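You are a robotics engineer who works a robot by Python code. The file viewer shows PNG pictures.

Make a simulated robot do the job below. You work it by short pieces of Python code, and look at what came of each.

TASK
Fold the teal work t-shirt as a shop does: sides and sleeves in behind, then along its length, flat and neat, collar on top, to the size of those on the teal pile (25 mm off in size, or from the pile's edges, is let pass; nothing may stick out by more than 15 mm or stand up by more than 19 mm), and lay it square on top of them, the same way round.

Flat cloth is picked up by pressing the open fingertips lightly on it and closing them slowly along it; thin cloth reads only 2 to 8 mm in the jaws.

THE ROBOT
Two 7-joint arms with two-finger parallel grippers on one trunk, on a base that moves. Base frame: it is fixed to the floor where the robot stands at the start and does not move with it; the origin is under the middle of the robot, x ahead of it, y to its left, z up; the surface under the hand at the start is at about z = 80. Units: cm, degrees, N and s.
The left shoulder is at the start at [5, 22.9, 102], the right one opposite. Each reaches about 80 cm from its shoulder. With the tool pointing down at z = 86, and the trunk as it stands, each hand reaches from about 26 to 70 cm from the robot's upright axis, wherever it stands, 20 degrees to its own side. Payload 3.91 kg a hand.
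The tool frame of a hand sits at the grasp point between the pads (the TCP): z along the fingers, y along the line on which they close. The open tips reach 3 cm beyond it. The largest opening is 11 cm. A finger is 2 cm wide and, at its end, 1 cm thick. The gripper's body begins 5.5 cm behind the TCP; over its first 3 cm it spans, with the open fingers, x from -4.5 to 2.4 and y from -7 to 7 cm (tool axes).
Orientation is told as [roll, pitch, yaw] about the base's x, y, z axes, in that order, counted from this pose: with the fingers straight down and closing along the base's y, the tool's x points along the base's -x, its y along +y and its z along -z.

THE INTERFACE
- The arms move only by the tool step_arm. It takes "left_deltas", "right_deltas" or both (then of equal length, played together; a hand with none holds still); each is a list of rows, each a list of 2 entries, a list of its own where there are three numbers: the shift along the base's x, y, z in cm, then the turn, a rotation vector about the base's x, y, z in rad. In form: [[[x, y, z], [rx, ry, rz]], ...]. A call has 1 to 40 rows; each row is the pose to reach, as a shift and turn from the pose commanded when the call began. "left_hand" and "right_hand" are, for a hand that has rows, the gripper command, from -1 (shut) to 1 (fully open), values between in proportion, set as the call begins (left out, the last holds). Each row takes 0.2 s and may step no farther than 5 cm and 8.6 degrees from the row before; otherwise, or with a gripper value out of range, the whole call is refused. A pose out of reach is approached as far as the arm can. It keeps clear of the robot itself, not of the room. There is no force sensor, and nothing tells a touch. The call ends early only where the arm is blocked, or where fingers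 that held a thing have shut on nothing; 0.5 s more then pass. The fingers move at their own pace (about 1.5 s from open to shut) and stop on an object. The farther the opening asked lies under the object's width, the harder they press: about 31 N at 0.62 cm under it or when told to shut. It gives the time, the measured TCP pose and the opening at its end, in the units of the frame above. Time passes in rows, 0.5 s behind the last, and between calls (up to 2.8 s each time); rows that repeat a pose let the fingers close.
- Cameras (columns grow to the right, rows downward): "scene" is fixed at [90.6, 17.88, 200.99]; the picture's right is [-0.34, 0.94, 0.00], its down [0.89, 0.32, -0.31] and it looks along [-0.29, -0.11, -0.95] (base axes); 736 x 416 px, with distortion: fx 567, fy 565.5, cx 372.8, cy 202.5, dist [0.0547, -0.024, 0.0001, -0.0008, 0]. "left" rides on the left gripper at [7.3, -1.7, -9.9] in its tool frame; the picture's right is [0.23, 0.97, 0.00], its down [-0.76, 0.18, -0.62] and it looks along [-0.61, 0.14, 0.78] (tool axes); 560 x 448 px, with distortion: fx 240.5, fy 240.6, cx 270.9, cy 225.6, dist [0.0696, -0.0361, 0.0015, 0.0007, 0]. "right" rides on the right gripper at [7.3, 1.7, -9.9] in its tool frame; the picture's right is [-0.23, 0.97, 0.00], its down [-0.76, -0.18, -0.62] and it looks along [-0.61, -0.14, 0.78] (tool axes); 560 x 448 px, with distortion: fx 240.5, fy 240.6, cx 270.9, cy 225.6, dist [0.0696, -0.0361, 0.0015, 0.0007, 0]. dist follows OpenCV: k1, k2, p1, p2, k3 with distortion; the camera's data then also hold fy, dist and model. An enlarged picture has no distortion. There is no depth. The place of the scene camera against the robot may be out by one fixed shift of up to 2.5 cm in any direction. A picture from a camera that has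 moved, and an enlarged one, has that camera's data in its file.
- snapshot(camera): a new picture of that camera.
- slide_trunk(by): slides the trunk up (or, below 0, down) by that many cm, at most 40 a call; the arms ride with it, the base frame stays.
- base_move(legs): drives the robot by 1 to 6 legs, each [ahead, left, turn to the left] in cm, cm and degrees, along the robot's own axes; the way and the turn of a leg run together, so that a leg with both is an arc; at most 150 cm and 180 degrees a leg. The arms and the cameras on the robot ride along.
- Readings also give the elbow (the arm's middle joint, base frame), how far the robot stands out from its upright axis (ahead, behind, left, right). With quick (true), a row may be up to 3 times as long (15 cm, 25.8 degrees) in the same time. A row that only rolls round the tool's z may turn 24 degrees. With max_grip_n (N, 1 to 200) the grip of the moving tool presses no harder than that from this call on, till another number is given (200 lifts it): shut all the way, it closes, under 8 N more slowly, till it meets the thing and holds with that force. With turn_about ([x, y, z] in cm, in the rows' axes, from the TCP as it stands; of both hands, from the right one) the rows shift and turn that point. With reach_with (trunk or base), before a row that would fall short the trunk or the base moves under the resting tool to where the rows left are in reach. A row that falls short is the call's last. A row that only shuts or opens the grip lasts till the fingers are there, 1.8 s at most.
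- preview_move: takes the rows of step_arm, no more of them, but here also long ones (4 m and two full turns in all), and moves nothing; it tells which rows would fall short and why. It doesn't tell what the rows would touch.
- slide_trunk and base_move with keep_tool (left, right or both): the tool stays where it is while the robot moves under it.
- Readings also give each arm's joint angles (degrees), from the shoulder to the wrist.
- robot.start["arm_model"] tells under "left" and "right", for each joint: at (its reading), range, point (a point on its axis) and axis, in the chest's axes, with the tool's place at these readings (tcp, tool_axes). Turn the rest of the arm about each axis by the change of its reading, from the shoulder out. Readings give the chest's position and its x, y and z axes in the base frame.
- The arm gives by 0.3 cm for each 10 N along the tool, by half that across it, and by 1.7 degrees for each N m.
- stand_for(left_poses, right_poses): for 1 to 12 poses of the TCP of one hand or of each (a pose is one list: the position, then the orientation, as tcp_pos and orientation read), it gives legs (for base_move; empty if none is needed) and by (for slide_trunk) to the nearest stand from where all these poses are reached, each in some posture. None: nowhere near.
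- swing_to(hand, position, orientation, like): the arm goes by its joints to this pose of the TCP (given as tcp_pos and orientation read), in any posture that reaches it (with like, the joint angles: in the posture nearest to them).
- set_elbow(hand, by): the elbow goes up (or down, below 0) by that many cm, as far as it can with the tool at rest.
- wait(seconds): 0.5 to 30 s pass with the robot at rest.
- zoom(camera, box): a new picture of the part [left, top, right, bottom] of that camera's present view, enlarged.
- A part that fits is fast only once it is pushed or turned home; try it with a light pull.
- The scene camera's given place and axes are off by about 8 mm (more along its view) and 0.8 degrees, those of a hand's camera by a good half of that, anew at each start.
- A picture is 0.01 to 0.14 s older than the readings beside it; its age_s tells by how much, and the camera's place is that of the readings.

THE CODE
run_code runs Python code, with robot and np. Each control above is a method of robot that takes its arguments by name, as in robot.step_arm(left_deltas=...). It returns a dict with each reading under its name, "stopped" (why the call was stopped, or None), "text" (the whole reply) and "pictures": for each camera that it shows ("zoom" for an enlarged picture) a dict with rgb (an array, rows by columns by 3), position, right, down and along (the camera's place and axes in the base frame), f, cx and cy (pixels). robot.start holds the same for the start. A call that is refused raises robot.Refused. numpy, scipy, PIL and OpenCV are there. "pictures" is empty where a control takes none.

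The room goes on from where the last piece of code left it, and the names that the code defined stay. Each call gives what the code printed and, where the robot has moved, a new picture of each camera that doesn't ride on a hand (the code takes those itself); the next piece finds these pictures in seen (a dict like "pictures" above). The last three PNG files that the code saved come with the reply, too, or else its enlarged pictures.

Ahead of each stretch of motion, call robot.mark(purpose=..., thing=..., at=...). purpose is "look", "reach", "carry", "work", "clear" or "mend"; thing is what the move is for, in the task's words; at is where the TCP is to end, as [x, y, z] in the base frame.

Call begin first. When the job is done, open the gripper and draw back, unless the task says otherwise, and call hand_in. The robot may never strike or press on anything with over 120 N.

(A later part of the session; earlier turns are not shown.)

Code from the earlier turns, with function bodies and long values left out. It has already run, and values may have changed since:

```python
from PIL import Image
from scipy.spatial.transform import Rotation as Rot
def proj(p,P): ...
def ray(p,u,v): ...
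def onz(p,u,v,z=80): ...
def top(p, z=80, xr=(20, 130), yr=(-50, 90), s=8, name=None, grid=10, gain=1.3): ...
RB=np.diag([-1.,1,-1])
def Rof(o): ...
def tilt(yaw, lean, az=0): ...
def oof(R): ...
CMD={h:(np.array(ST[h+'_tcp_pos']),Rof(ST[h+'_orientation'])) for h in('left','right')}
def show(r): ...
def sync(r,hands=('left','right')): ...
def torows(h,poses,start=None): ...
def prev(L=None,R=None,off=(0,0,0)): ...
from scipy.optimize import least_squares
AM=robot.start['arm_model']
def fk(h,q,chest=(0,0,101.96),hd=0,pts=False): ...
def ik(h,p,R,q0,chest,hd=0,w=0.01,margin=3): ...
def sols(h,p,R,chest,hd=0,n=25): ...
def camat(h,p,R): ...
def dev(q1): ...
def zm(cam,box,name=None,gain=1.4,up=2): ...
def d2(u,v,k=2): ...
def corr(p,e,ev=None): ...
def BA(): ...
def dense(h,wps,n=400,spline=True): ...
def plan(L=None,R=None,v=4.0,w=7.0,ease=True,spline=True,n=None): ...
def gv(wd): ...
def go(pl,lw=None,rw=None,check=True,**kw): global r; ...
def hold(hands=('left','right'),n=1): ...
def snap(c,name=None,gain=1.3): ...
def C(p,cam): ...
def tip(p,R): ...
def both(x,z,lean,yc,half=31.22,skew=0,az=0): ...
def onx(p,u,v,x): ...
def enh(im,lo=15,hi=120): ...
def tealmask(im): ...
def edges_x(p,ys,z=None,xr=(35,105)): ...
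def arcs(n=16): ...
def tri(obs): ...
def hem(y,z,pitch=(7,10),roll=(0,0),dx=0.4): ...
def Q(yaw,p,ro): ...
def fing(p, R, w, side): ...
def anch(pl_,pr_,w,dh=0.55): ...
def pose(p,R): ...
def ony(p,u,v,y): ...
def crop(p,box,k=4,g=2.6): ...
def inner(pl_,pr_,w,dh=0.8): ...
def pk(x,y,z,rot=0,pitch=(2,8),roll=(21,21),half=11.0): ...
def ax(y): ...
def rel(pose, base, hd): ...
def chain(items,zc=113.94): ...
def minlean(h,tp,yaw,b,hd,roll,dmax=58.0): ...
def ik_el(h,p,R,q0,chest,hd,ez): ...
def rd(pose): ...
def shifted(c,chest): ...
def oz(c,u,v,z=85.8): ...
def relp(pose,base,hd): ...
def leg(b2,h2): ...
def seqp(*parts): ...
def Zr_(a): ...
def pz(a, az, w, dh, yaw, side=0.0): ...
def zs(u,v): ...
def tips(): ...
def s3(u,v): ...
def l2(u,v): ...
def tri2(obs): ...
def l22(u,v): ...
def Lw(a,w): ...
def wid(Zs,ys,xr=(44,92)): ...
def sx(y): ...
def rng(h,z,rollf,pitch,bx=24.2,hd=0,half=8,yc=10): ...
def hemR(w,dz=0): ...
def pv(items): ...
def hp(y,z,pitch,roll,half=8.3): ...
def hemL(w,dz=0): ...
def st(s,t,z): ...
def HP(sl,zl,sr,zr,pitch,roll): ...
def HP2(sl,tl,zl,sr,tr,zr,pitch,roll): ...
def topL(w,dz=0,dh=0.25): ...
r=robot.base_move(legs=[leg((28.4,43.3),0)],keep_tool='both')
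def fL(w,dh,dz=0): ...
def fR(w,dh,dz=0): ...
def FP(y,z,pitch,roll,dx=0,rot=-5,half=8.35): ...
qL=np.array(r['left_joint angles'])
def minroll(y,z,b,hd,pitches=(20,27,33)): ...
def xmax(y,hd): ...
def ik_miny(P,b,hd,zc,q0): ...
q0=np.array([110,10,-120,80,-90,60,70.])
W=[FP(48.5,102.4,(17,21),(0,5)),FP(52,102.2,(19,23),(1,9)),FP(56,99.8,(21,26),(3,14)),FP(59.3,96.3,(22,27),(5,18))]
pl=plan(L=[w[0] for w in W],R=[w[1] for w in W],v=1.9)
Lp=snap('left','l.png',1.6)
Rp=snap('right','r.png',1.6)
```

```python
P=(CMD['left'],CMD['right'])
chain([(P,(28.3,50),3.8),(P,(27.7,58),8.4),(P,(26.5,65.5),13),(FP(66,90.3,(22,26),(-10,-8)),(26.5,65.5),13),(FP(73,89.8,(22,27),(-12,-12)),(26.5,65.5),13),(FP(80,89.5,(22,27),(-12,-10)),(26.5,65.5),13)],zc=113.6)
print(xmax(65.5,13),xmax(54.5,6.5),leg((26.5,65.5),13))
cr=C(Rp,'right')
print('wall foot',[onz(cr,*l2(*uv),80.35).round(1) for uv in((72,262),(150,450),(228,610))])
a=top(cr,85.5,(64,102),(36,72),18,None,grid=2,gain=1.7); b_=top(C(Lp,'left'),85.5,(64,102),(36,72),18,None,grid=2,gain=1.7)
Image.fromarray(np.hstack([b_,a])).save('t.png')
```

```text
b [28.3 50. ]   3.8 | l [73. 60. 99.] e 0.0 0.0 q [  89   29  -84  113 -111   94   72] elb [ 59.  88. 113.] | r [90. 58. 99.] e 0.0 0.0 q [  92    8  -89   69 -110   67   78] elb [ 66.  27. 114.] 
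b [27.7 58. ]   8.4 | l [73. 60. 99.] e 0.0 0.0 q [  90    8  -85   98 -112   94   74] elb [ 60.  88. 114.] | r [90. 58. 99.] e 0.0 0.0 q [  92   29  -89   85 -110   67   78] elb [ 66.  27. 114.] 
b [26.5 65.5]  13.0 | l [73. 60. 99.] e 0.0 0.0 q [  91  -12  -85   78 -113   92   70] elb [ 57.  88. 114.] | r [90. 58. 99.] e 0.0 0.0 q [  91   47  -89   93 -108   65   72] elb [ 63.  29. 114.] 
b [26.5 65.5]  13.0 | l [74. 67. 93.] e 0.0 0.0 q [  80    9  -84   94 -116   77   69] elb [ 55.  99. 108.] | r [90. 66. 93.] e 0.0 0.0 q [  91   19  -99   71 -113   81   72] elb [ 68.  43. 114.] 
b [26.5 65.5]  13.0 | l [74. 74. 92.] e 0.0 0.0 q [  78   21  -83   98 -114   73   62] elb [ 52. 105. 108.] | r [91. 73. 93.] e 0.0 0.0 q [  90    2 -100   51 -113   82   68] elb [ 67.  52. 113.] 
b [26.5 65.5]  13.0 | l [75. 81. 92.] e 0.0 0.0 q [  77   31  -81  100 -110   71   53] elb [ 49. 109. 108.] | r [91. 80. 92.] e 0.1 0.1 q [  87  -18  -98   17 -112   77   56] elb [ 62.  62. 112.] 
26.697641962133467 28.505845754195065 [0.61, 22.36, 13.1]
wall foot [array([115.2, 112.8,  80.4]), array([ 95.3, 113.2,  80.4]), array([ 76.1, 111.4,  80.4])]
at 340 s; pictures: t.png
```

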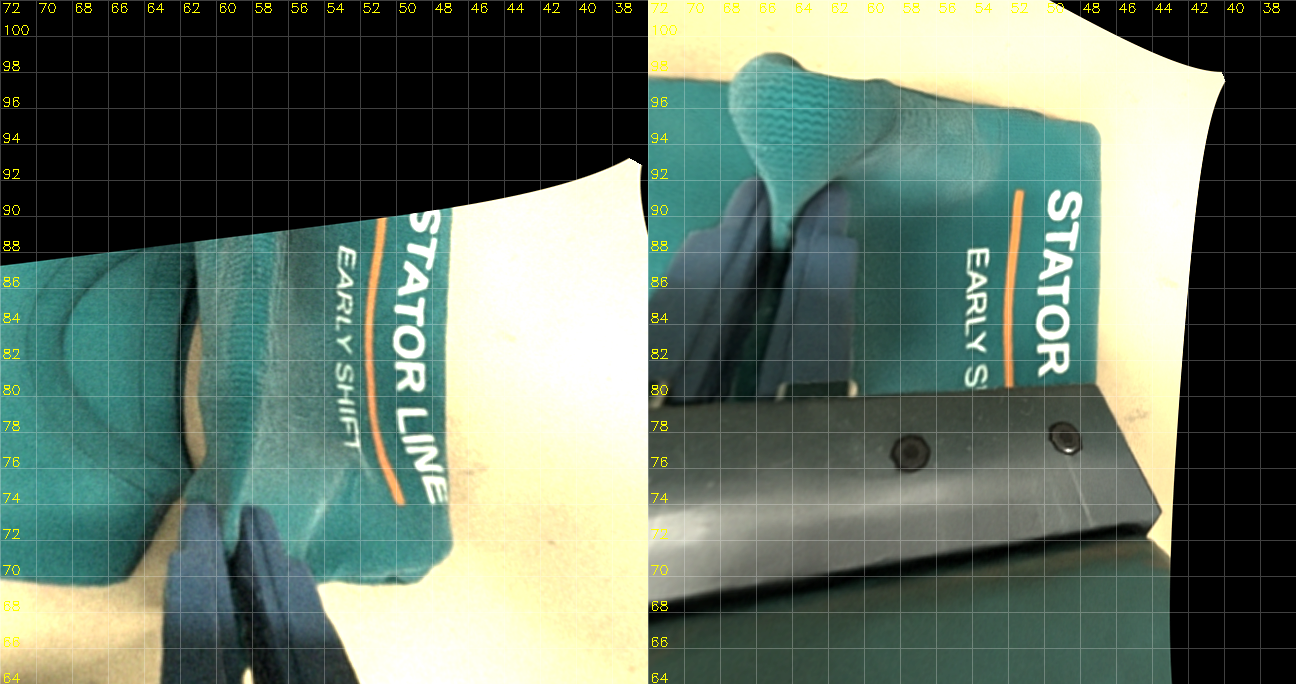

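```python
for b,hd in(((25.8,64.5),17),((25.3,64),20),((24.8,63),23)):
    print(b,hd,'xmax',round(xmax(b[1],hd),1))
    chain([(P,b,hd),(FP(66,90.3,(22,26),(-8,-8)),b,hd),(FP(73,89.8,(22,27),(-5,-8)),b,hd),(FP(80,89.5,(22,28),(-3,-3)),b,hd)],zc=113.6)
    print('   raised',[ik_el('left',*FP(y,89.7,(22,27),(-3,0))[0],np.array([100,10,-110,90,-90,60,60.]),np.array([b[0],b[1],113.6]),hd,120)[:2] for y in(73,80)])
```

```text
(25.8, 64.5) 17 xmax 26.0
b [25.8 64.5]  17.0 | l [73. 60. 99.] e 0.0 0.0 q [  91  -15  -86   74 -113   90   65] elb [ 55.  87. 114.] | r [90. 58. 99.] e 0.0 0.0 q [  91   51  -89   95 -108   66   74] elb [ 64.  28. 114.] 
b [25.8 64.5]  17.0 | l [74. 67. 93.] e 0.0 0.0 q [  81    4  -85   88 -116   77   64] elb [ 53.  97. 109.] | r [90. 66. 93.] e 0.0 0.0 q [  91   24  -99   73 -114   82   73] elb [ 68.  42. 114.] 
b [25.8 64.5]  17.0 | l [74. 74. 92.] e 0.0 0.0 q [  81   13  -86   92 -115   76   59] elb [ 51. 102. 109.] | r [91. 73. 93.] e 0.0 0.0 q [  90   10  -98   58 -114   81   72] elb [ 68.  50. 113.] 
b [25.8 64.5]  17.0 | l [75. 81. 92.] e 0.0 0.0 q [  81   22  -86   94 -113   75   52] elb [ 49. 106. 109.] | r [91. 79. 92.] e 0.0 0.0 q [  88   -3  -97   40 -114   75   69] elb [ 66.  56. 112.] 
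   raised [(array([ 103.,    8., -113.,   92.,  -96.,   56.,   66.]), array([ 52. ,  99.3, 120. ])), (array([ 104.,   18., -115.,   94.,  -95.,   54.,   58.]), array([ 49.6, 104.1, 120. ]))]
(25.3, 64) 20 xmax 25.6
b [25.3 64. ]  20.0 | l [73. 60. 99.] e 0.0 0.0 q [  91  -18  -86   70 -112   89   62] elb [ 53.  86. 114.] | r [90. 58. 99.] e 0.0 0.0 q [  91   55  -89   96 -109   66   74] elb [ 64.  28. 114.] 
b [25.3 64. ]  20.0 | l [74. 67. 93.] e 0.0 0.0 q [  81    0  -85   84 -115   76   61] elb [ 52.  96. 109.] | r [90. 66. 93.] e 0.0 0.0 q [  91   27  -99   75 -114   82   74] elb [ 69.  42. 114.] 
b [25.3 64. ]  20.0 | l [74. 74. 92.] e 0.0 0.0 q [  81    9  -86   88 -114   76   55] elb [ 50. 101. 109.] | r [91. 73. 93.] e 0.0 0.0 q [  90   14  -98   60 -114   82   73] elb [ 68.  49. 113.] 
b [25.3 64. ]  20.0 | l [75. 81. 92.] e 0.0 0.0 q [  81   18  -85   89 -113   74   48] elb [ 48. 105. 109.] | r [91. 79. 92.] e 0.0 0.0 q [  88    2  -97   43 -114   76   71] elb [ 67.  56. 112.] 
   raised [(array([ 103.,    5., -113.,   87.,  -94.,   55.,   62.]), array([ 50.5,  98.3, 120. ])), (array([ 104.,   14., -115.,   89.,  -92.,   53.,   53.]), array([ 48.3, 102.8, 120. ]))]
(24.8, 63) 23 xmax 25.2
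b [24.8 63. ]  23.0 | l [73. 60. 99.] e 0.2 0.2 q [  94  -20  -88   68 -108   85   60] elb [ 51.  86. 115.] | r [90. 58. 99.] e 0.0 0.0 q [  91   58  -89   97 -109   67   76] elb [ 65.  28. 114.] 
b [24.8 63. ]  23.0 | l [74. 67. 93.] e 0.0 0.0 q [  84   -2  -89   80 -111   72   58] elb [ 50.  95. 110.] | r [90. 66. 93.] e 0.0 0.0 q [  91   30  -98   76 -114   83   75] elb [ 69.  42. 114.] 
b [24.8 63. ]  23.0 | l [74. 74. 92.] e 0.0 0.0 q [  84    6  -89   83 -110   72   52] elb [ 48.  99. 110.] | r [91. 73. 93.] e 0.0 0.0 q [  90   17  -98   61 -115   82   74] elb [ 69.  49. 113.] 
b [24.8 63. ]  23.0 | l [75. 81. 92.] e 0.0 0.0 q [  84   14  -89   84 -109   71   45] elb [ 46. 103. 111.] | r [91. 79. 92.] e 0.0 0.0 q [  88    5  -96   44 -114   77   72] elb [ 67.  56. 112.] 
   raised [(array([ 103.,    1., -114.,   83.,  -91.,   53.,   57.]), array([ 48.8,  96.9, 120. ])), (array([ 104.,   10., -115.,   84.,  -89.,   51.,   48.]), array([ 46.8, 101.2, 120. ]))]
at 340 s; pictures: none, as the robot has not moved
```

```python
r=robot.base_move(legs=[leg((25.0,63.5),20)],keep_tool='both'); sync(r); show(r); print(tips())
Lp=snap('left','l.png',1.6); Rp=snap('right','r.png',1.6)
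Zs=zm('scene',[430,260,700,416],'zs.png',gain=2.2,up=2)
```

```text
t 345.0 stopped None base [25.37, 63.86, 20.1] chest [24.93, 63.77, 113.99] out [61.0, 30.0, 30.0, 53.0]
  left [73.14, 60.25, 98.87] [-5.4, 21.9, 173.1] w 0.59 elb [52.78, 86.3, 114.41] q [90.5, -17.7, -85.9, 70.3, -112.5, 87.9, 61.7] cmd [73.14 60.25 98.87]
  right [89.49, 58.07, 99.09] [-20.1, 25.6, 166.1] w 0.66 elb [64.29, 28.21, 114.2] q [90.6, 54.3, -88.7, 95.5, -109.1, 65.8, 74.6] cmd [89.49 58.07 99.09]
{'left': array([74.28, 60.4 , 96.1 ]), 'right': array([90.92, 58.78, 96.55])}
at 345 s; pictures: scene, l.png, r.png, zs.png
```

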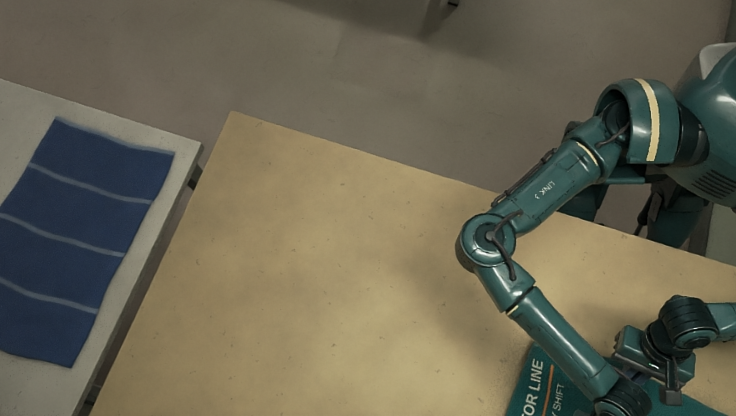

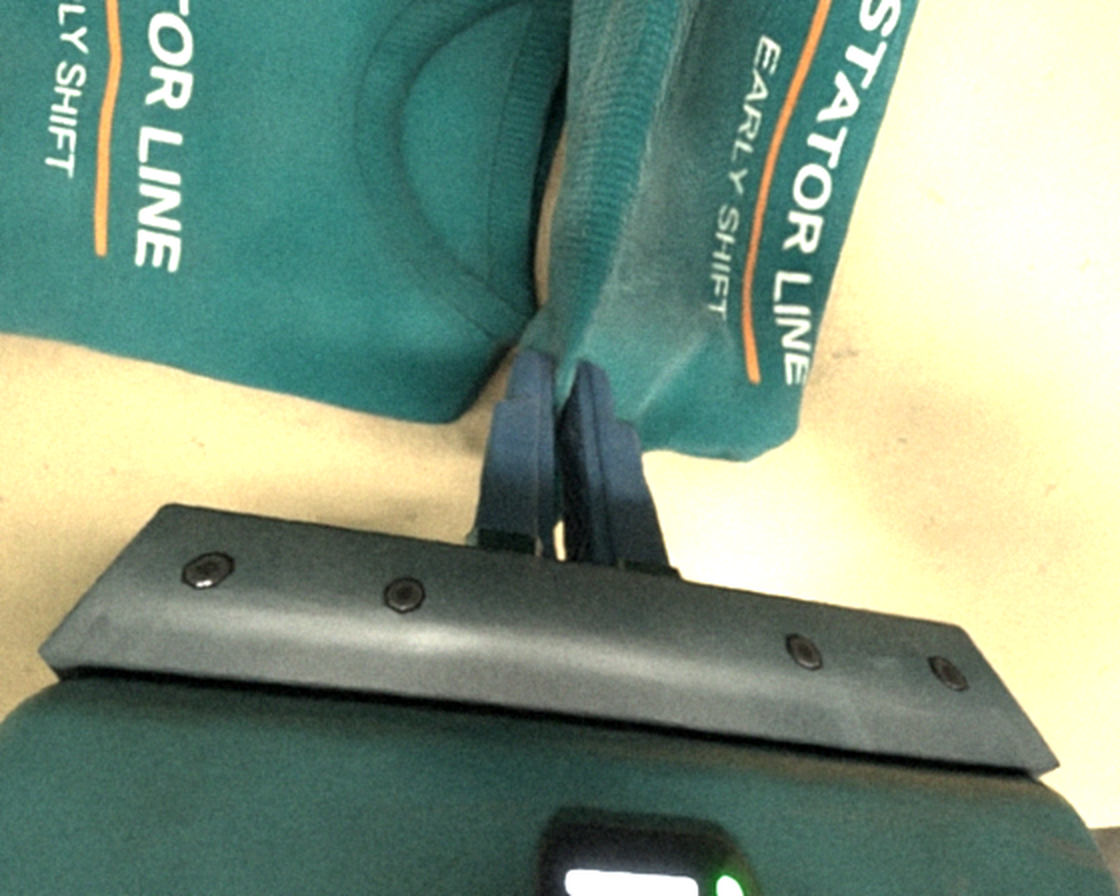

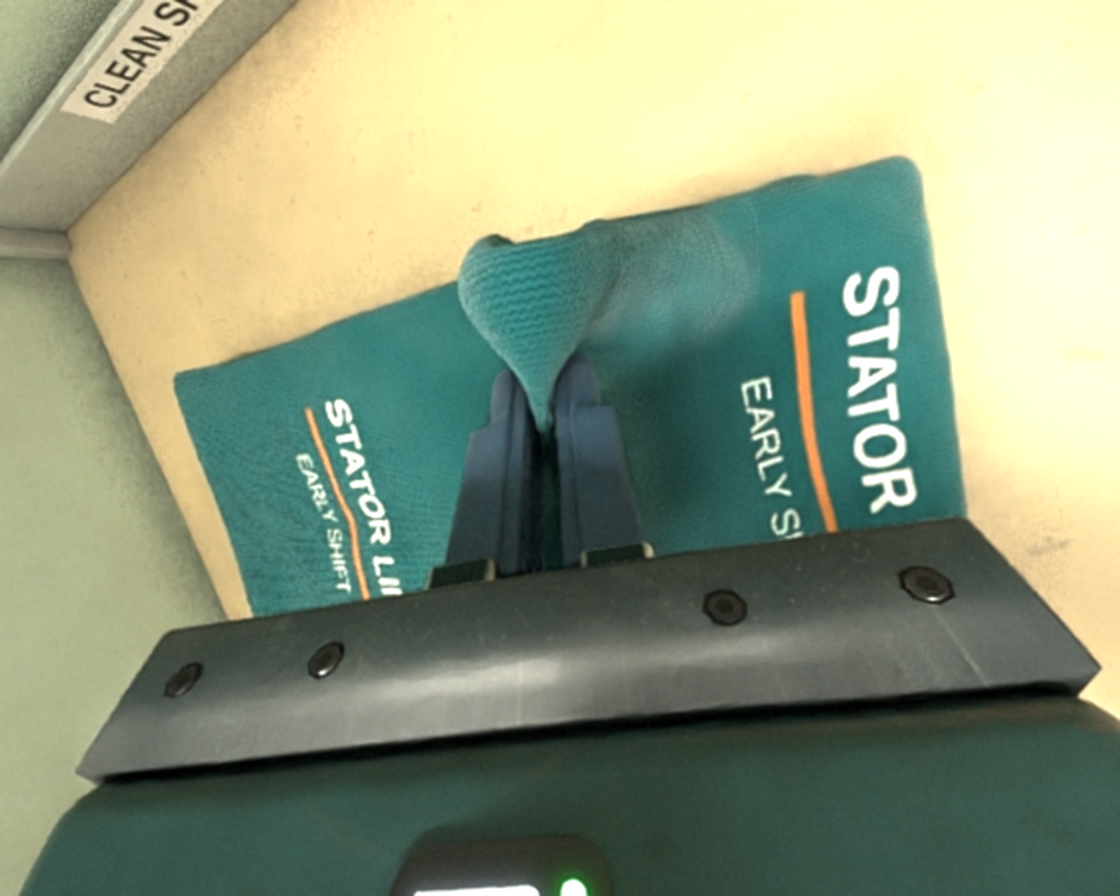

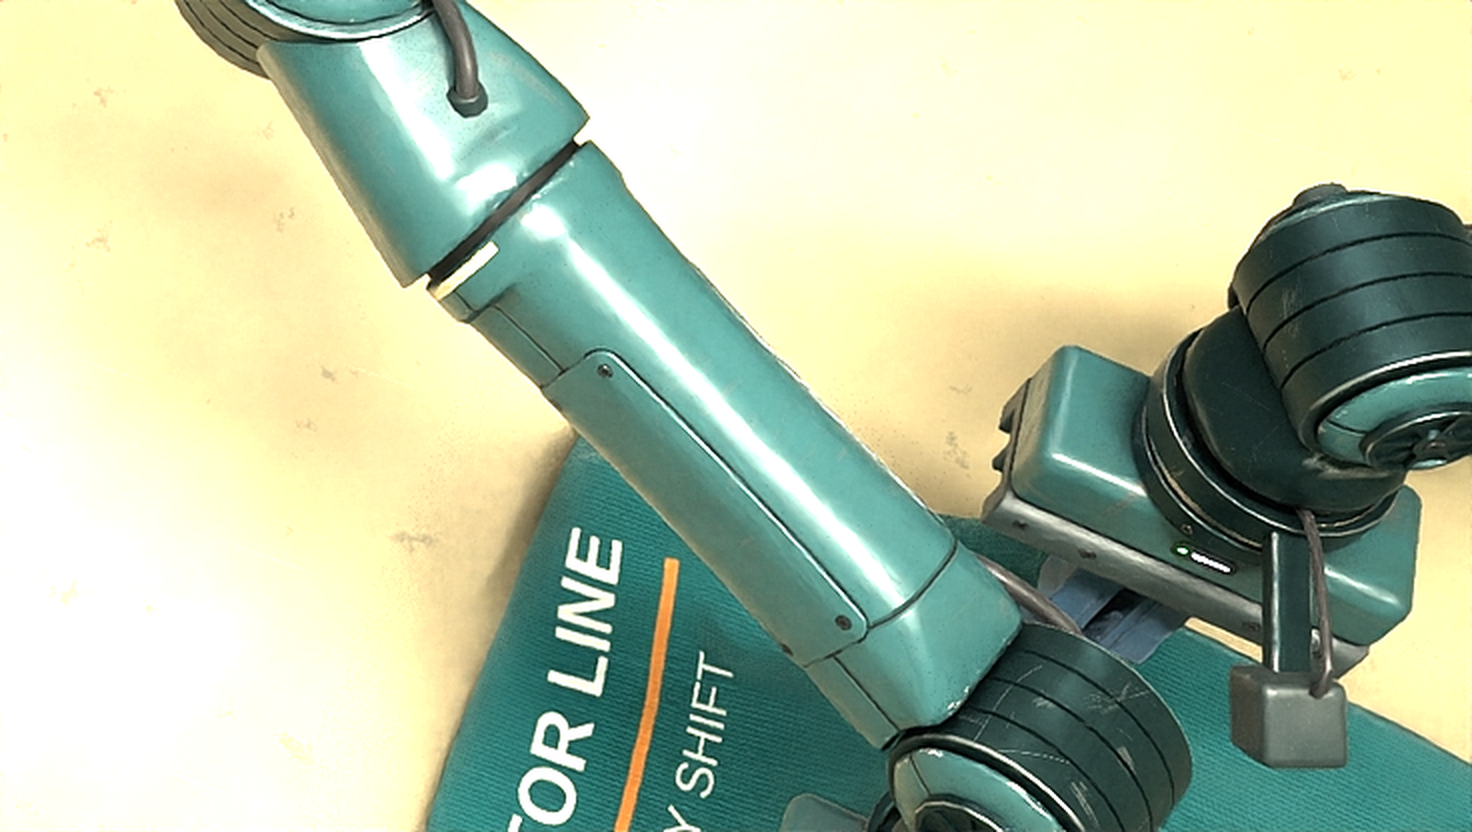

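```python
robot.mark(purpose='carry',thing='teal work t-shirt',at=[82.3,72,93.6])
W=[FP(63.5,93.4,(22,26),(0,7)),FP(67.5,91.6,(21,25),(-6,-4)),FP(72,90.9,(21,25),(-8,-8))]
pl=plan(L=[w[0] for w in W],R=[w[1] for w in W],v=1.6,w=5); print(len(pl['left'])); go(pl)
Lp=snap('left','l.png',1.6); Rp=snap('right','r.png',1.6)
Zs=zm('scene',[470,280,736,416],'zs.png',gain=2.2,up=2)
```

```text
12
t 348.1 stopped None base [25.37, 63.87, 20.1] chest [24.93, 63.77, 113.99] out [69.0, 30.0, 31.0, 36.0]
  left [74.43, 73.26, 93.4] [8.6, 21.0, 177.9] w 0.59 elb [49.5, 100.1, 109.3] q [80.8, 8.8, -84.1, 85.9, -111.3, 74.5, 53.7] cmd [74.42 73.28 93.47]
  right [90.79, 71.72, 93.76] [8.6, 24.9, 178.7] w 0.66 elb [68.2, 48.7, 113.69] q [89.9, 15.1, -96.5, 59.4, -113.1, 82.8, 70.5] cmd [90.86 71.69 93.79]
at 348 s; pictures: scene, l.png, r.png, zs.png
```

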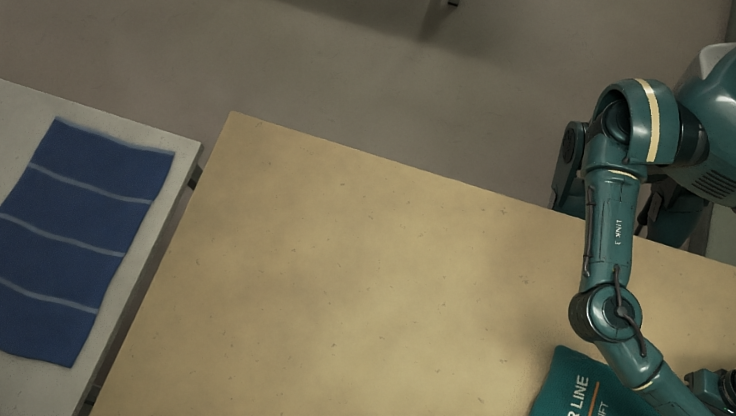

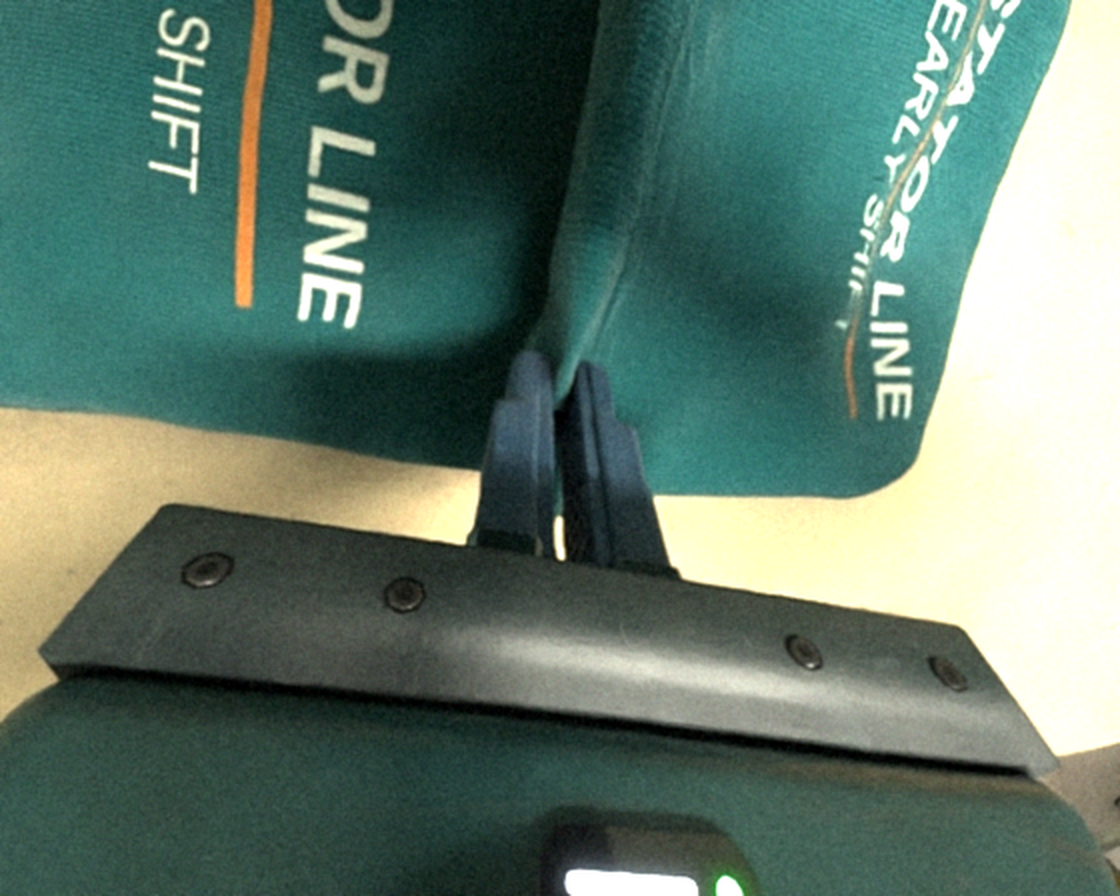

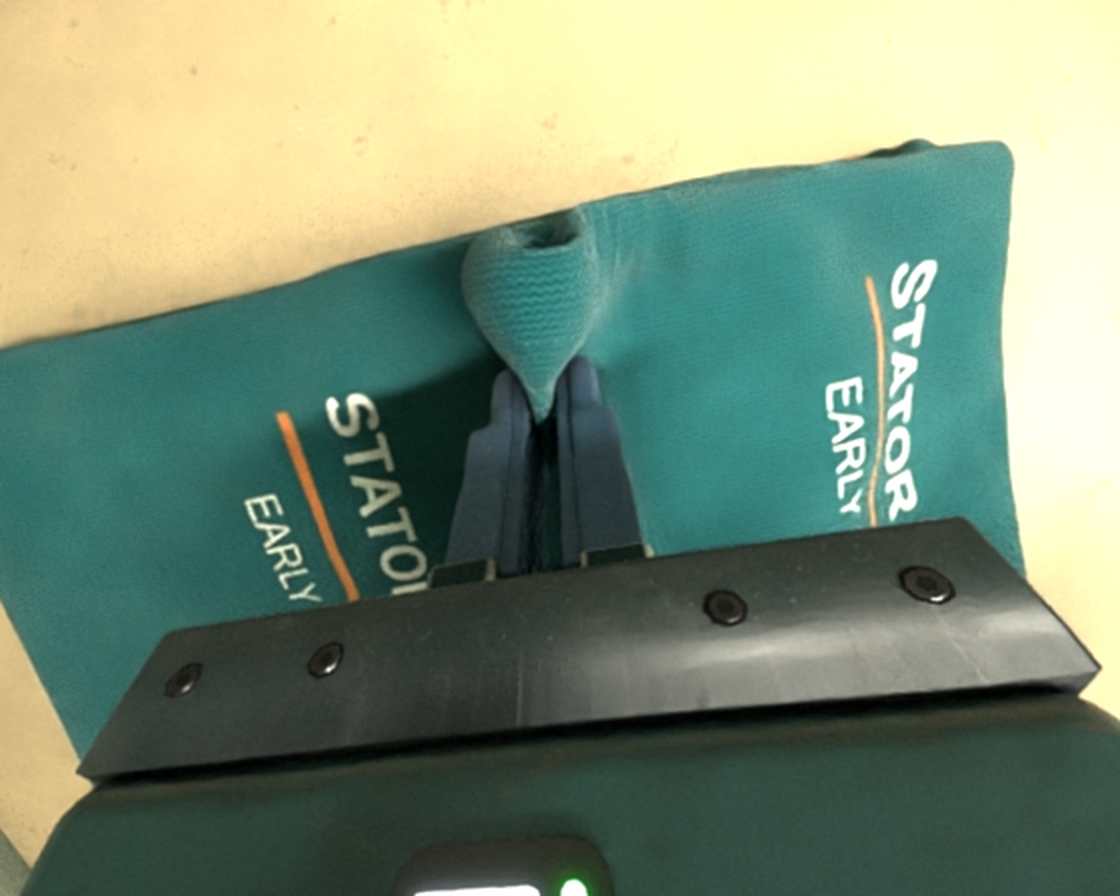

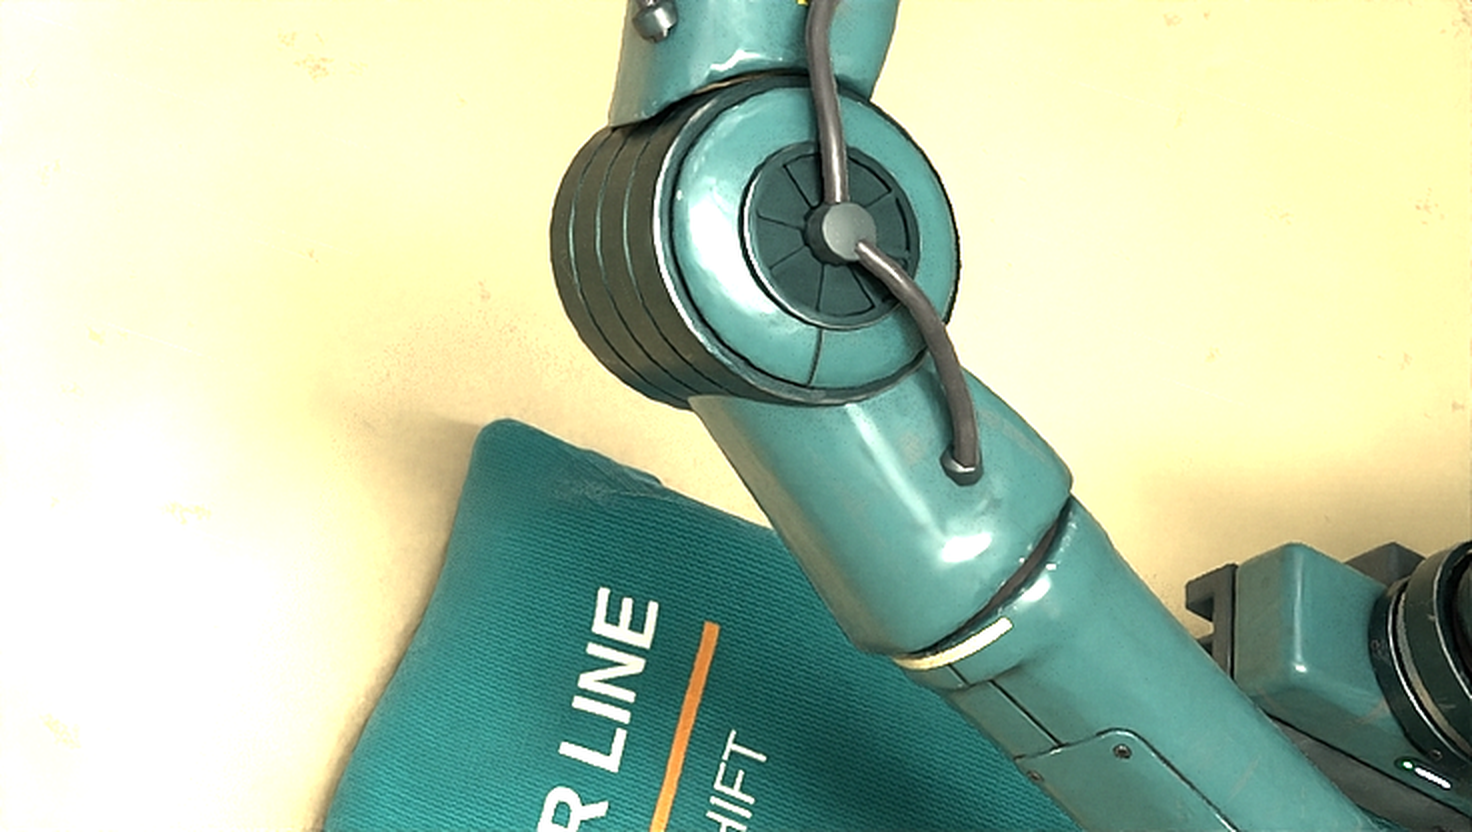

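```python
a=top(C(Rp,'right'),85.0,(64,102),(44,80),14,None,grid=2,gain=1.7); b_=top(C(Lp,'left'),85.0,(64,102),(44,80),14,None,grid=2,gain=1.7); c_=top(C(Zs,'scene'),84.0,(64,102),(44,80),14,None,grid=2,gain=2.2)
Image.fromarray(np.hstack([b_,a,c_])).save('t.png')
```

```text
at 348 s; pictures: t.png
```

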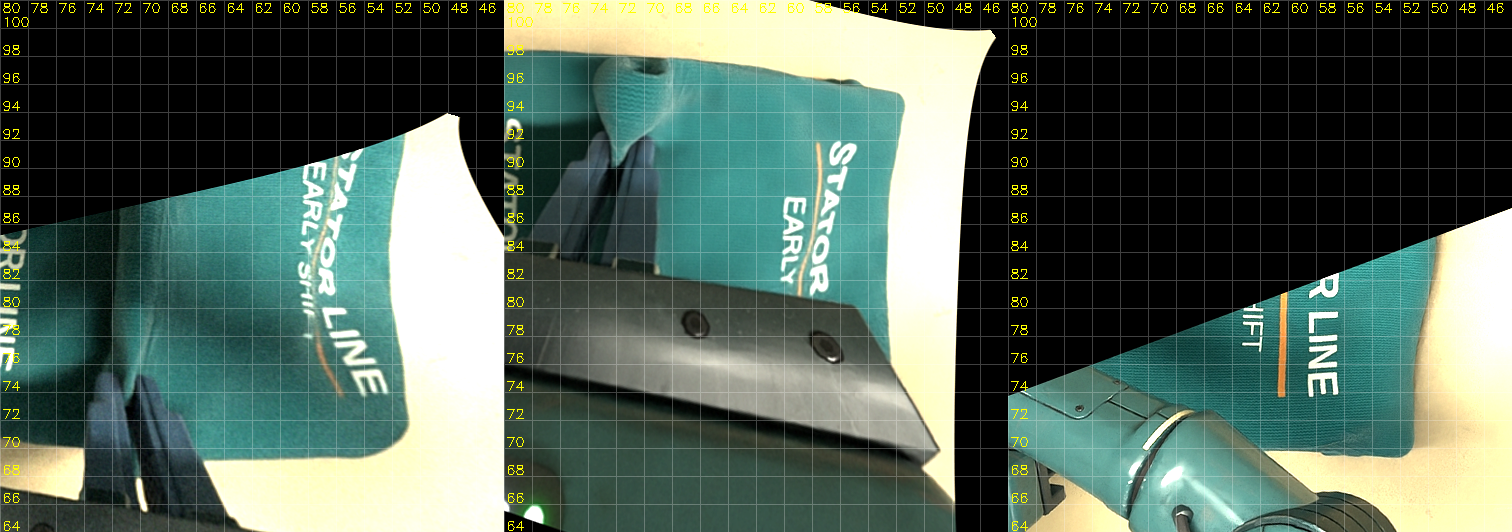

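```python
r=robot.set_elbow(hand='left',by=13); show(r)
W=[FP(76,90.7,(21,26),(-3,-6)),FP(80,90.6,(22,27),(1,-3))]
pl=plan(L=[w[0] for w in W],R=[w[1] for w in W],v=1.4,w=5); print(len(pl['left']))
chain([(W[0],(24.93,63.77),20.1),(W[1],(24.93,63.77),20.1)],zc=114)
```

```text
t 349.5 stopped None base [25.37, 63.87, 20.1] chest [24.93, 63.78, 114.04] out [69.0, 30.0, 30.0, 36.0]
  left [74.43, 73.28, 93.44] [8.7, 21.0, 178.1] w 0.59 elb [49.8, 97.8, 122.0] q [106.4, 4.2, -116.4, 86.0, -84.8, 48.0, 58.1] cmd [74.42 73.28 93.47]
  right [90.79, 71.72, 93.79] [8.5, 24.9, 178.7] w 0.66 elb [68.2, 48.72, 113.6] q [89.6, 15.1, -96.0, 59.4, -113.6, 83.0, 70.4] cmd [90.86 71.69 93.79]
8
b [24.9 63.8]  20.1 | l [75. 77. 93.] e 0.0 0.0 q [ 108    6 -119   87  -86   50   56] elb [ 49.  99. 123.] | r [91. 76. 94.] e 0.0 0.0 q [  89    8  -95   50 -114   81   69] elb [ 67.  53. 113.] 
b [24.9 63.8]  20.1 | l [75. 81. 93.] e 0.0 0.0 q [ 109    9 -121   88  -88   50   54] elb [ 48. 100. 123.] | r [91. 79. 93.] e 0.0 0.0 q [  88    0  -95   39 -114   77   68] elb [ 66.  56. 113.]
at 350 s; pictures: scene
```

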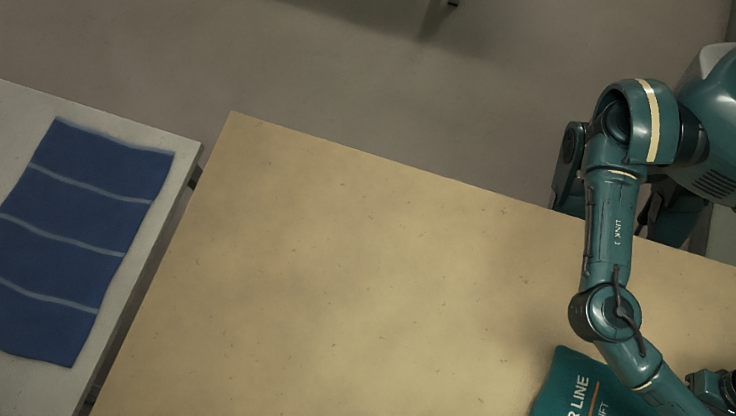

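```python
go(plan(L=[W[0][0]],R=[W[0][1]],v=1.2,w=5,ease=False))
if r['left_elbow'][1]<101: go(plan(L=[W[1][0]],R=[W[1][1]],v=1.2,w=5,ease=False))
Lp=snap('left','l.png',1.6); Rp=snap('right','r.png',1.6)
Zs=zm('scene',[520,320,680,416],'zs.png',gain=2.2,up=2)
```

```text
t 350.9 stopped None base [25.37, 63.87, 20.1] chest [24.93, 63.77, 114.04] out [70.0, 30.0, 31.0, 32.0]
  left [74.79, 77.03, 93.18] [3.1, 21.1, 176.3] w 0.59 elb [49.19, 98.9, 122.52] q [107.5, 6.4, -118.5, 86.5, -86.3, 50.3, 55.9] cmd [74.75 77.04 93.3 ]
  right [91.11, 75.61, 93.59] [6.7, 25.9, 177.9] w 0.66 elb [67.29, 52.61, 113.2] q [88.7, 7.7, -95.5, 50.0, -114.0, 80.8, 69.5] cmd [91.16 75.6  93.58]
t 352.1 stopped None base [25.37, 63.87, 20.1] chest [24.93, 63.79, 114.04] out [71.0, 30.0, 33.0, 30.0]
  left [75.03, 80.79, 93.09] [-0.9, 22.0, 174.5] w 0.59 elb [48.29, 100.49, 122.89] q [108.5, 9.6, -120.7, 88.0, -88.9, 50.6, 54.0] cmd [75.03 80.85 93.18]
  right [91.32, 79.41, 93.45] [3.3, 27.1, 176.5] w 0.66 elb [66.09, 56.1, 112.7] q [87.8, 0.8, -94.6, 40.6, -114.3, 77.1, 68.4] cmd [91.45 79.46 93.47]
at 353 s; pictures: scene, l.png, r.png, zs.png
```

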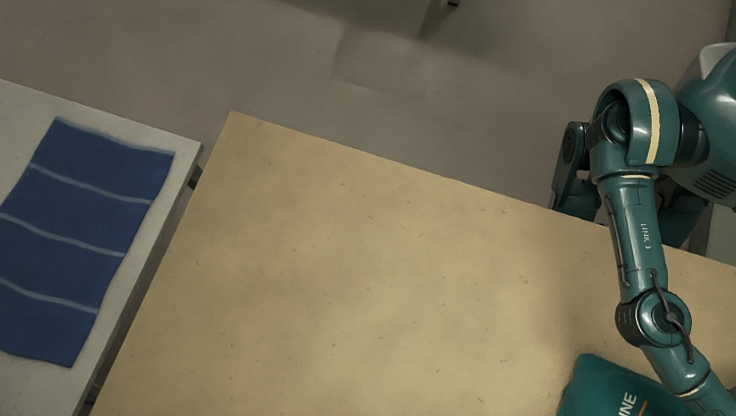

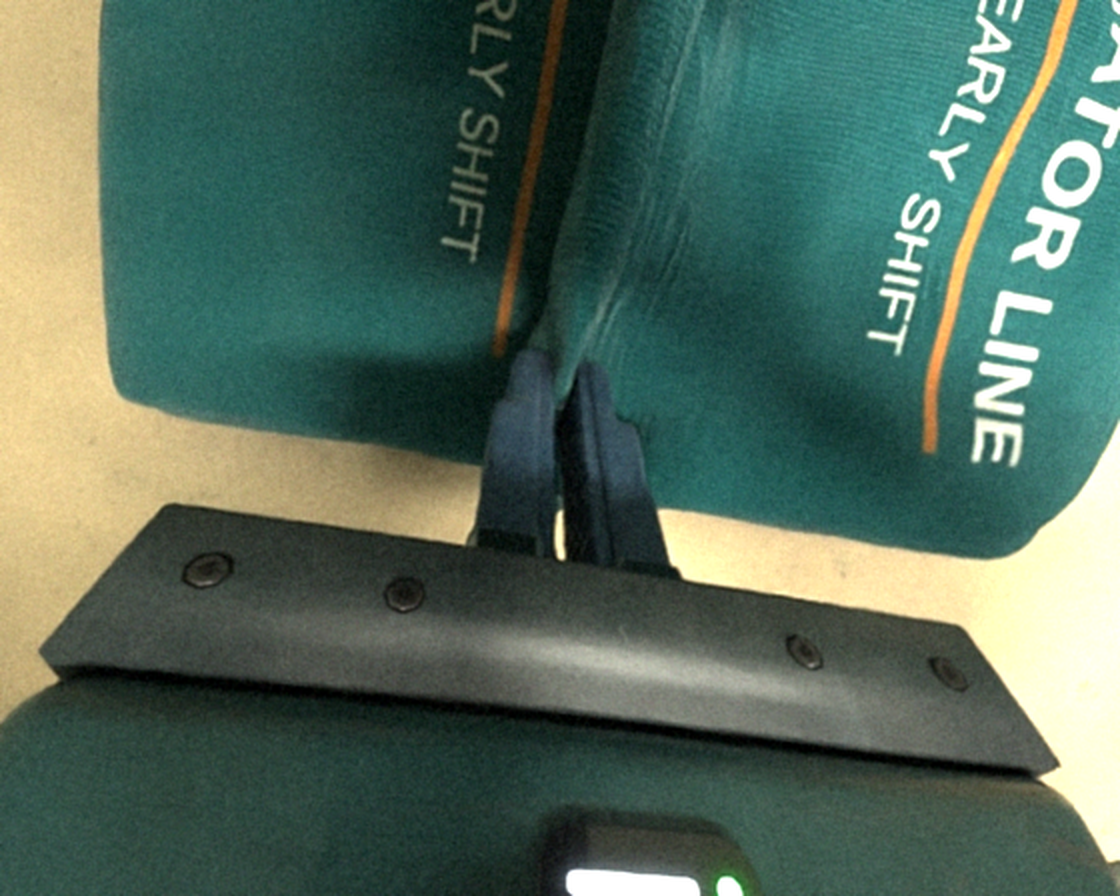

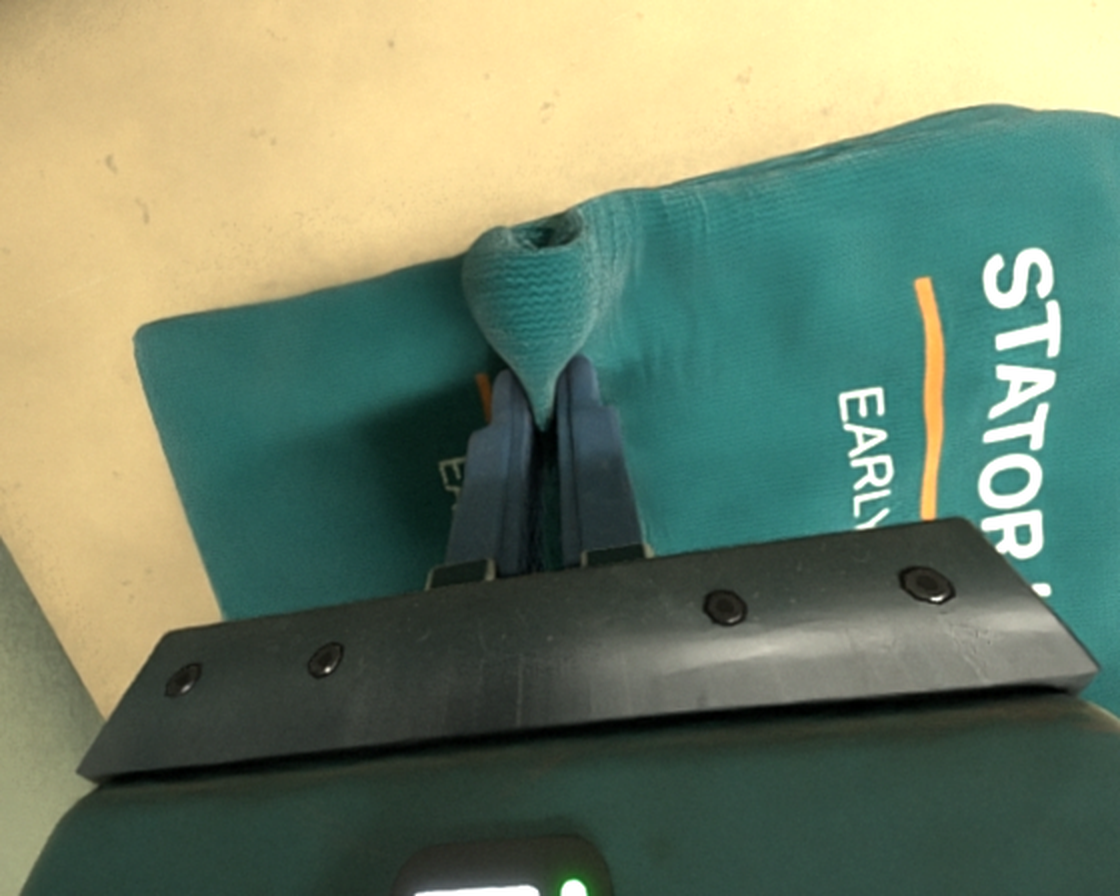

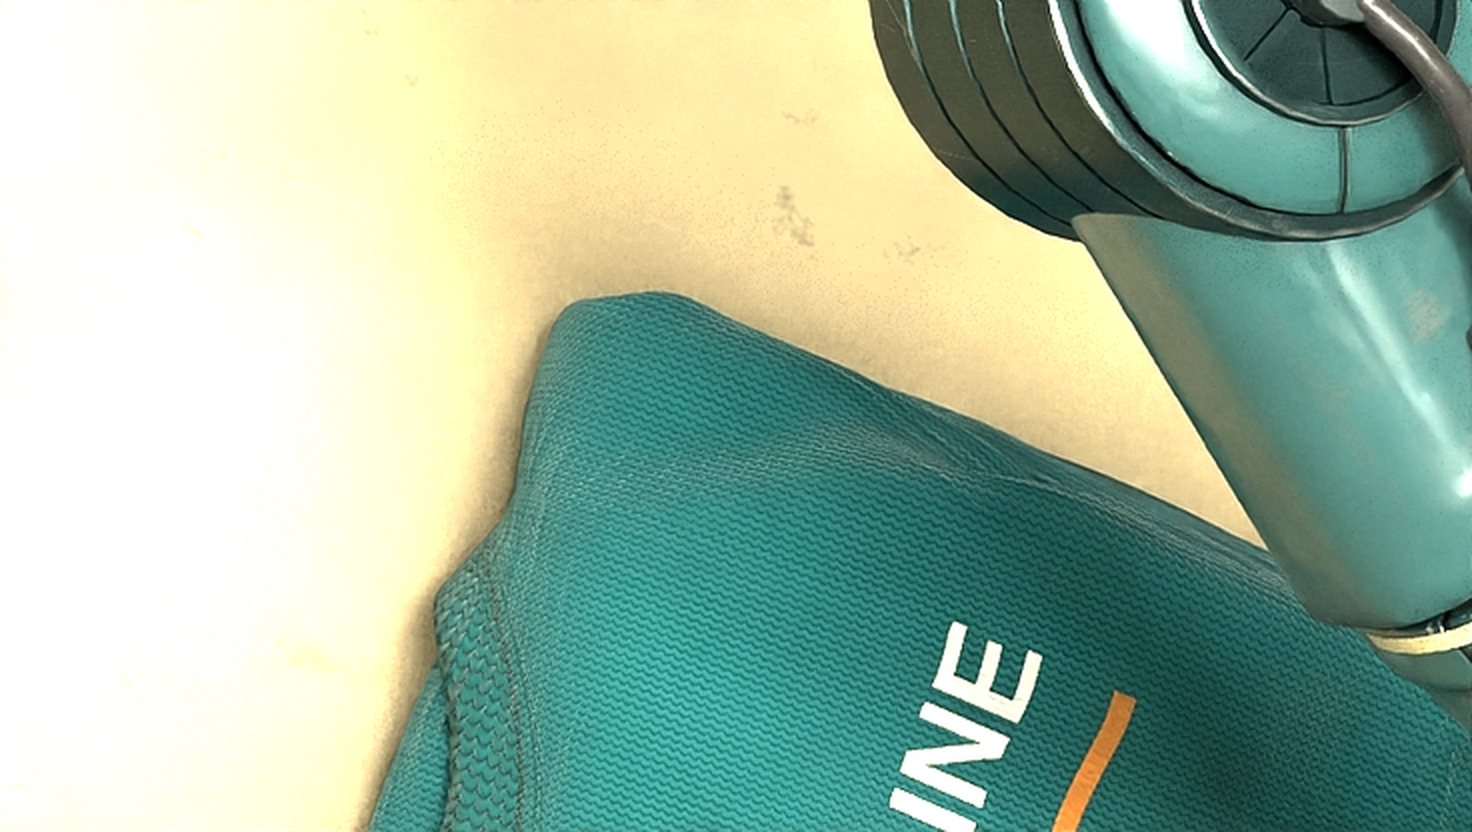

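```python
P=(CMD['left'],CMD['right'])
for b,hd in(((23.6,69.3),31),((23.4,70),34)):
    print(b,hd,'xmax',round(xmax(b[1],hd),1))
    chain([(P,b,hd),(FP(86,90.3,(22,27),(0,-5)),b,hd),(FP(92.7,88.6,(22,28),(-3,-4)),b,hd),(FP(96.5,89,(22,29),(6,5)),b,hd)],zc=114)
Zs=zm('scene',[530,330,700,416],None)
c_=top(C(Zs,'scene'),84.0,(64,90),(48,80),24,'t.png',grid=2,gain=2.2)
```

```text
(23.6, 69.3) 31 xmax 23.9
b [23.6 69.3]  31.0 | l [75. 81. 93.] e 0.0 0.0 q [ 103  -13 -114   68  -84   55   45] elb [ 46.  99. 120.] | r [91. 79. 93.] e 0.0 0.0 q [  89   32  -96   70 -116   80   78] elb [ 71.  54. 113.] 
b [23.6 69.3]  31.0 | l [76. 87. 93.] e 0.0 0.0 q [ 102   -5 -114   69  -83   53   38] elb [ 44. 103. 119.] | r [92. 86. 93.] e 0.0 0.0 q [  88   18  -96   52 -115   80   73] elb [ 69.  61. 113.] 
b [23.6 69.3]  31.0 | l [76. 94. 91.] e 0.0 0.0 q [  97    3 -113   66  -81   51   27] elb [ 43. 107. 117.] | r [93. 92. 91.] e 0.1 0.1 q [  85   -4  -95   17 -114   73   62] elb [ 64.  72. 111.] 
b [23.6 69.3]  31.0 | l [76. 97. 92.] e 0.0 0.0 q [ 100    2 -117   65  -85   53   28] elb [ 43. 107. 118.] | r [93. 96. 92.] e 0.2 0.2 q [  85   -9  -92    9 -112   64   61] elb [ 62.  74. 111.] 
(23.4, 70) 34 xmax 23.5
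b [23.4 70. ]  34.0 | l [75. 81. 93.] e 0.0 0.0 q [ 102  -18 -113   62  -83   56   42] elb [ 45.  98. 119.] | r [91. 79. 93.] e 0.0 0.0 q [  89   38  -96   75 -116   81   79] elb [ 71.  54. 114.] 
b [23.4 70. ]  34.0 | l [76. 87. 93.] e 0.0 0.0 q [ 100  -10 -113   63  -82   54   35] elb [ 44. 102. 119.] | r [92. 86. 93.] e 0.0 0.0 q [  89   25  -96   59 -115   81   76] elb [ 71.  61. 113.] 
b [23.4 70. ]  34.0 | l [76. 94. 91.] e 0.0 0.0 q [  96   -3 -112   60  -80   53   24] elb [ 42. 106. 116.] | r [93. 92. 91.] e 0.0 0.0 q [  86    8  -95   34 -115   76   69] elb [ 67.  69. 112.] 
b [23.4 70. ]  34.0 | l [76. 97. 92.] e 0.0 0.0 q [  98   -3 -116   60  -84   54   25] elb [ 42. 106. 118.] | r [93. 96. 92.] e 0.0 0.0 q [  85    6  -93   31 -115   69   72] elb [ 67.  70. 111.]
at 353 s; pictures: t.png
```

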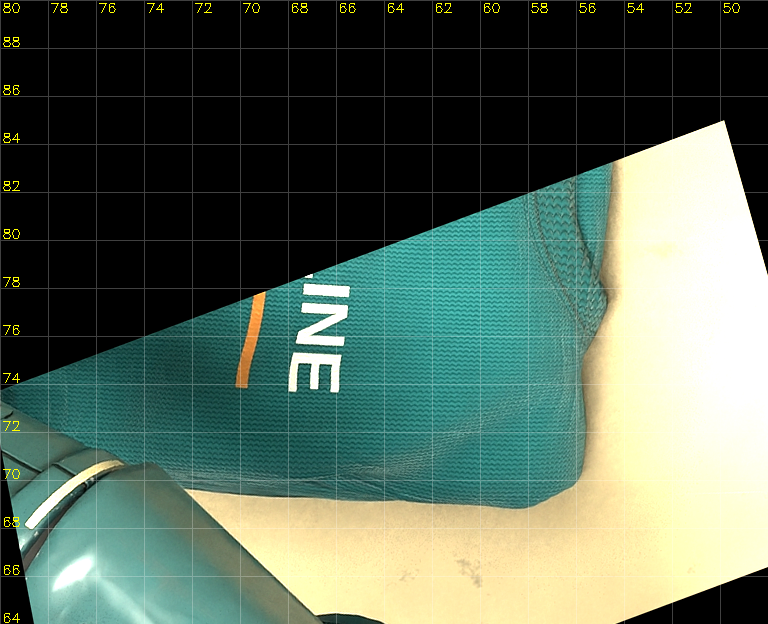

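```python
r=robot.base_move(legs=[leg((23.1,69.0),35)],keep_tool='both'); sync(r); show(r); print(tips())
b=tuple(r['chest position'][:2]); hd=r['robot x, y, heading'][2]; zc=r['chest position'][2]
for y,z in((86,90.4),(92.7,88.6),(96.5,89)):
    for ro in(0,10): print(y,ro,ik_miny(FP(y,z,(22,28),(ro,0))[0],b,hd,zc,q0))
Lp=snap('left','l.png',1.6); Rp=snap('right','r.png',1.6)
```

```text
t 353.1 stopped None base [25.37, 63.87, 20.1] chest [24.93, 63.78, 114.04] out [71.0, 30.0, 33.0, 30.0]
  left [75.03, 80.76, 93.08] [-0.9, 22.0, 174.5] w 0.59 elb [48.28, 100.38, 122.9] q [108.5, 9.6, -120.7, 88.0, -88.8, 50.6, 54.0] cmd [75.03 80.76 93.08]
  right [91.34, 79.36, 93.46] [3.3, 27.1, 176.4] w 0.66 elb [66.09, 56.1, 112.7] q [87.8, 0.9, -94.6, 40.7, -114.2, 77.2, 68.4] cmd [91.34 79.36 93.46]
{'left': array([76.15, 80.7 , 90.3 ]), 'right': array([92.69, 79.1 , 90.79])}
86 0 (array([ 121.,    6., -143.,   87.,  -64.,   32.,   38.]), array([ 46.8,  98.3, 128.5]), 0.01)
86 10 (array([ 122.,    1., -143.,   88.,  -75.,   37.,   49.]), array([ 47.6,  95.6, 128.9]), 0.01)
92.7 0 (array([ 116.,   14., -143.,   84.,  -65.,   33.,   28.]), array([ 45.8, 102.7, 125.9]), 0.01)
92.7 10 (array([ 117.,   10., -143.,   86.,  -80.,   37.,   42.]), array([ 46.8, 100.6, 126.4]), 0.01)
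96.5 0 (array([ 115.,   18., -143.,   81.,  -61.,   34.,   20.]), array([ 44.8, 104.5, 125.2]), 0.01)
96.5 10 (array([ 116.,   15., -143.,   83.,  -78.,   38.,   35.]), array([ 45.7, 102.8, 125.9]), 0.01)
at 353 s; pictures: scene, l.png, r.png
```

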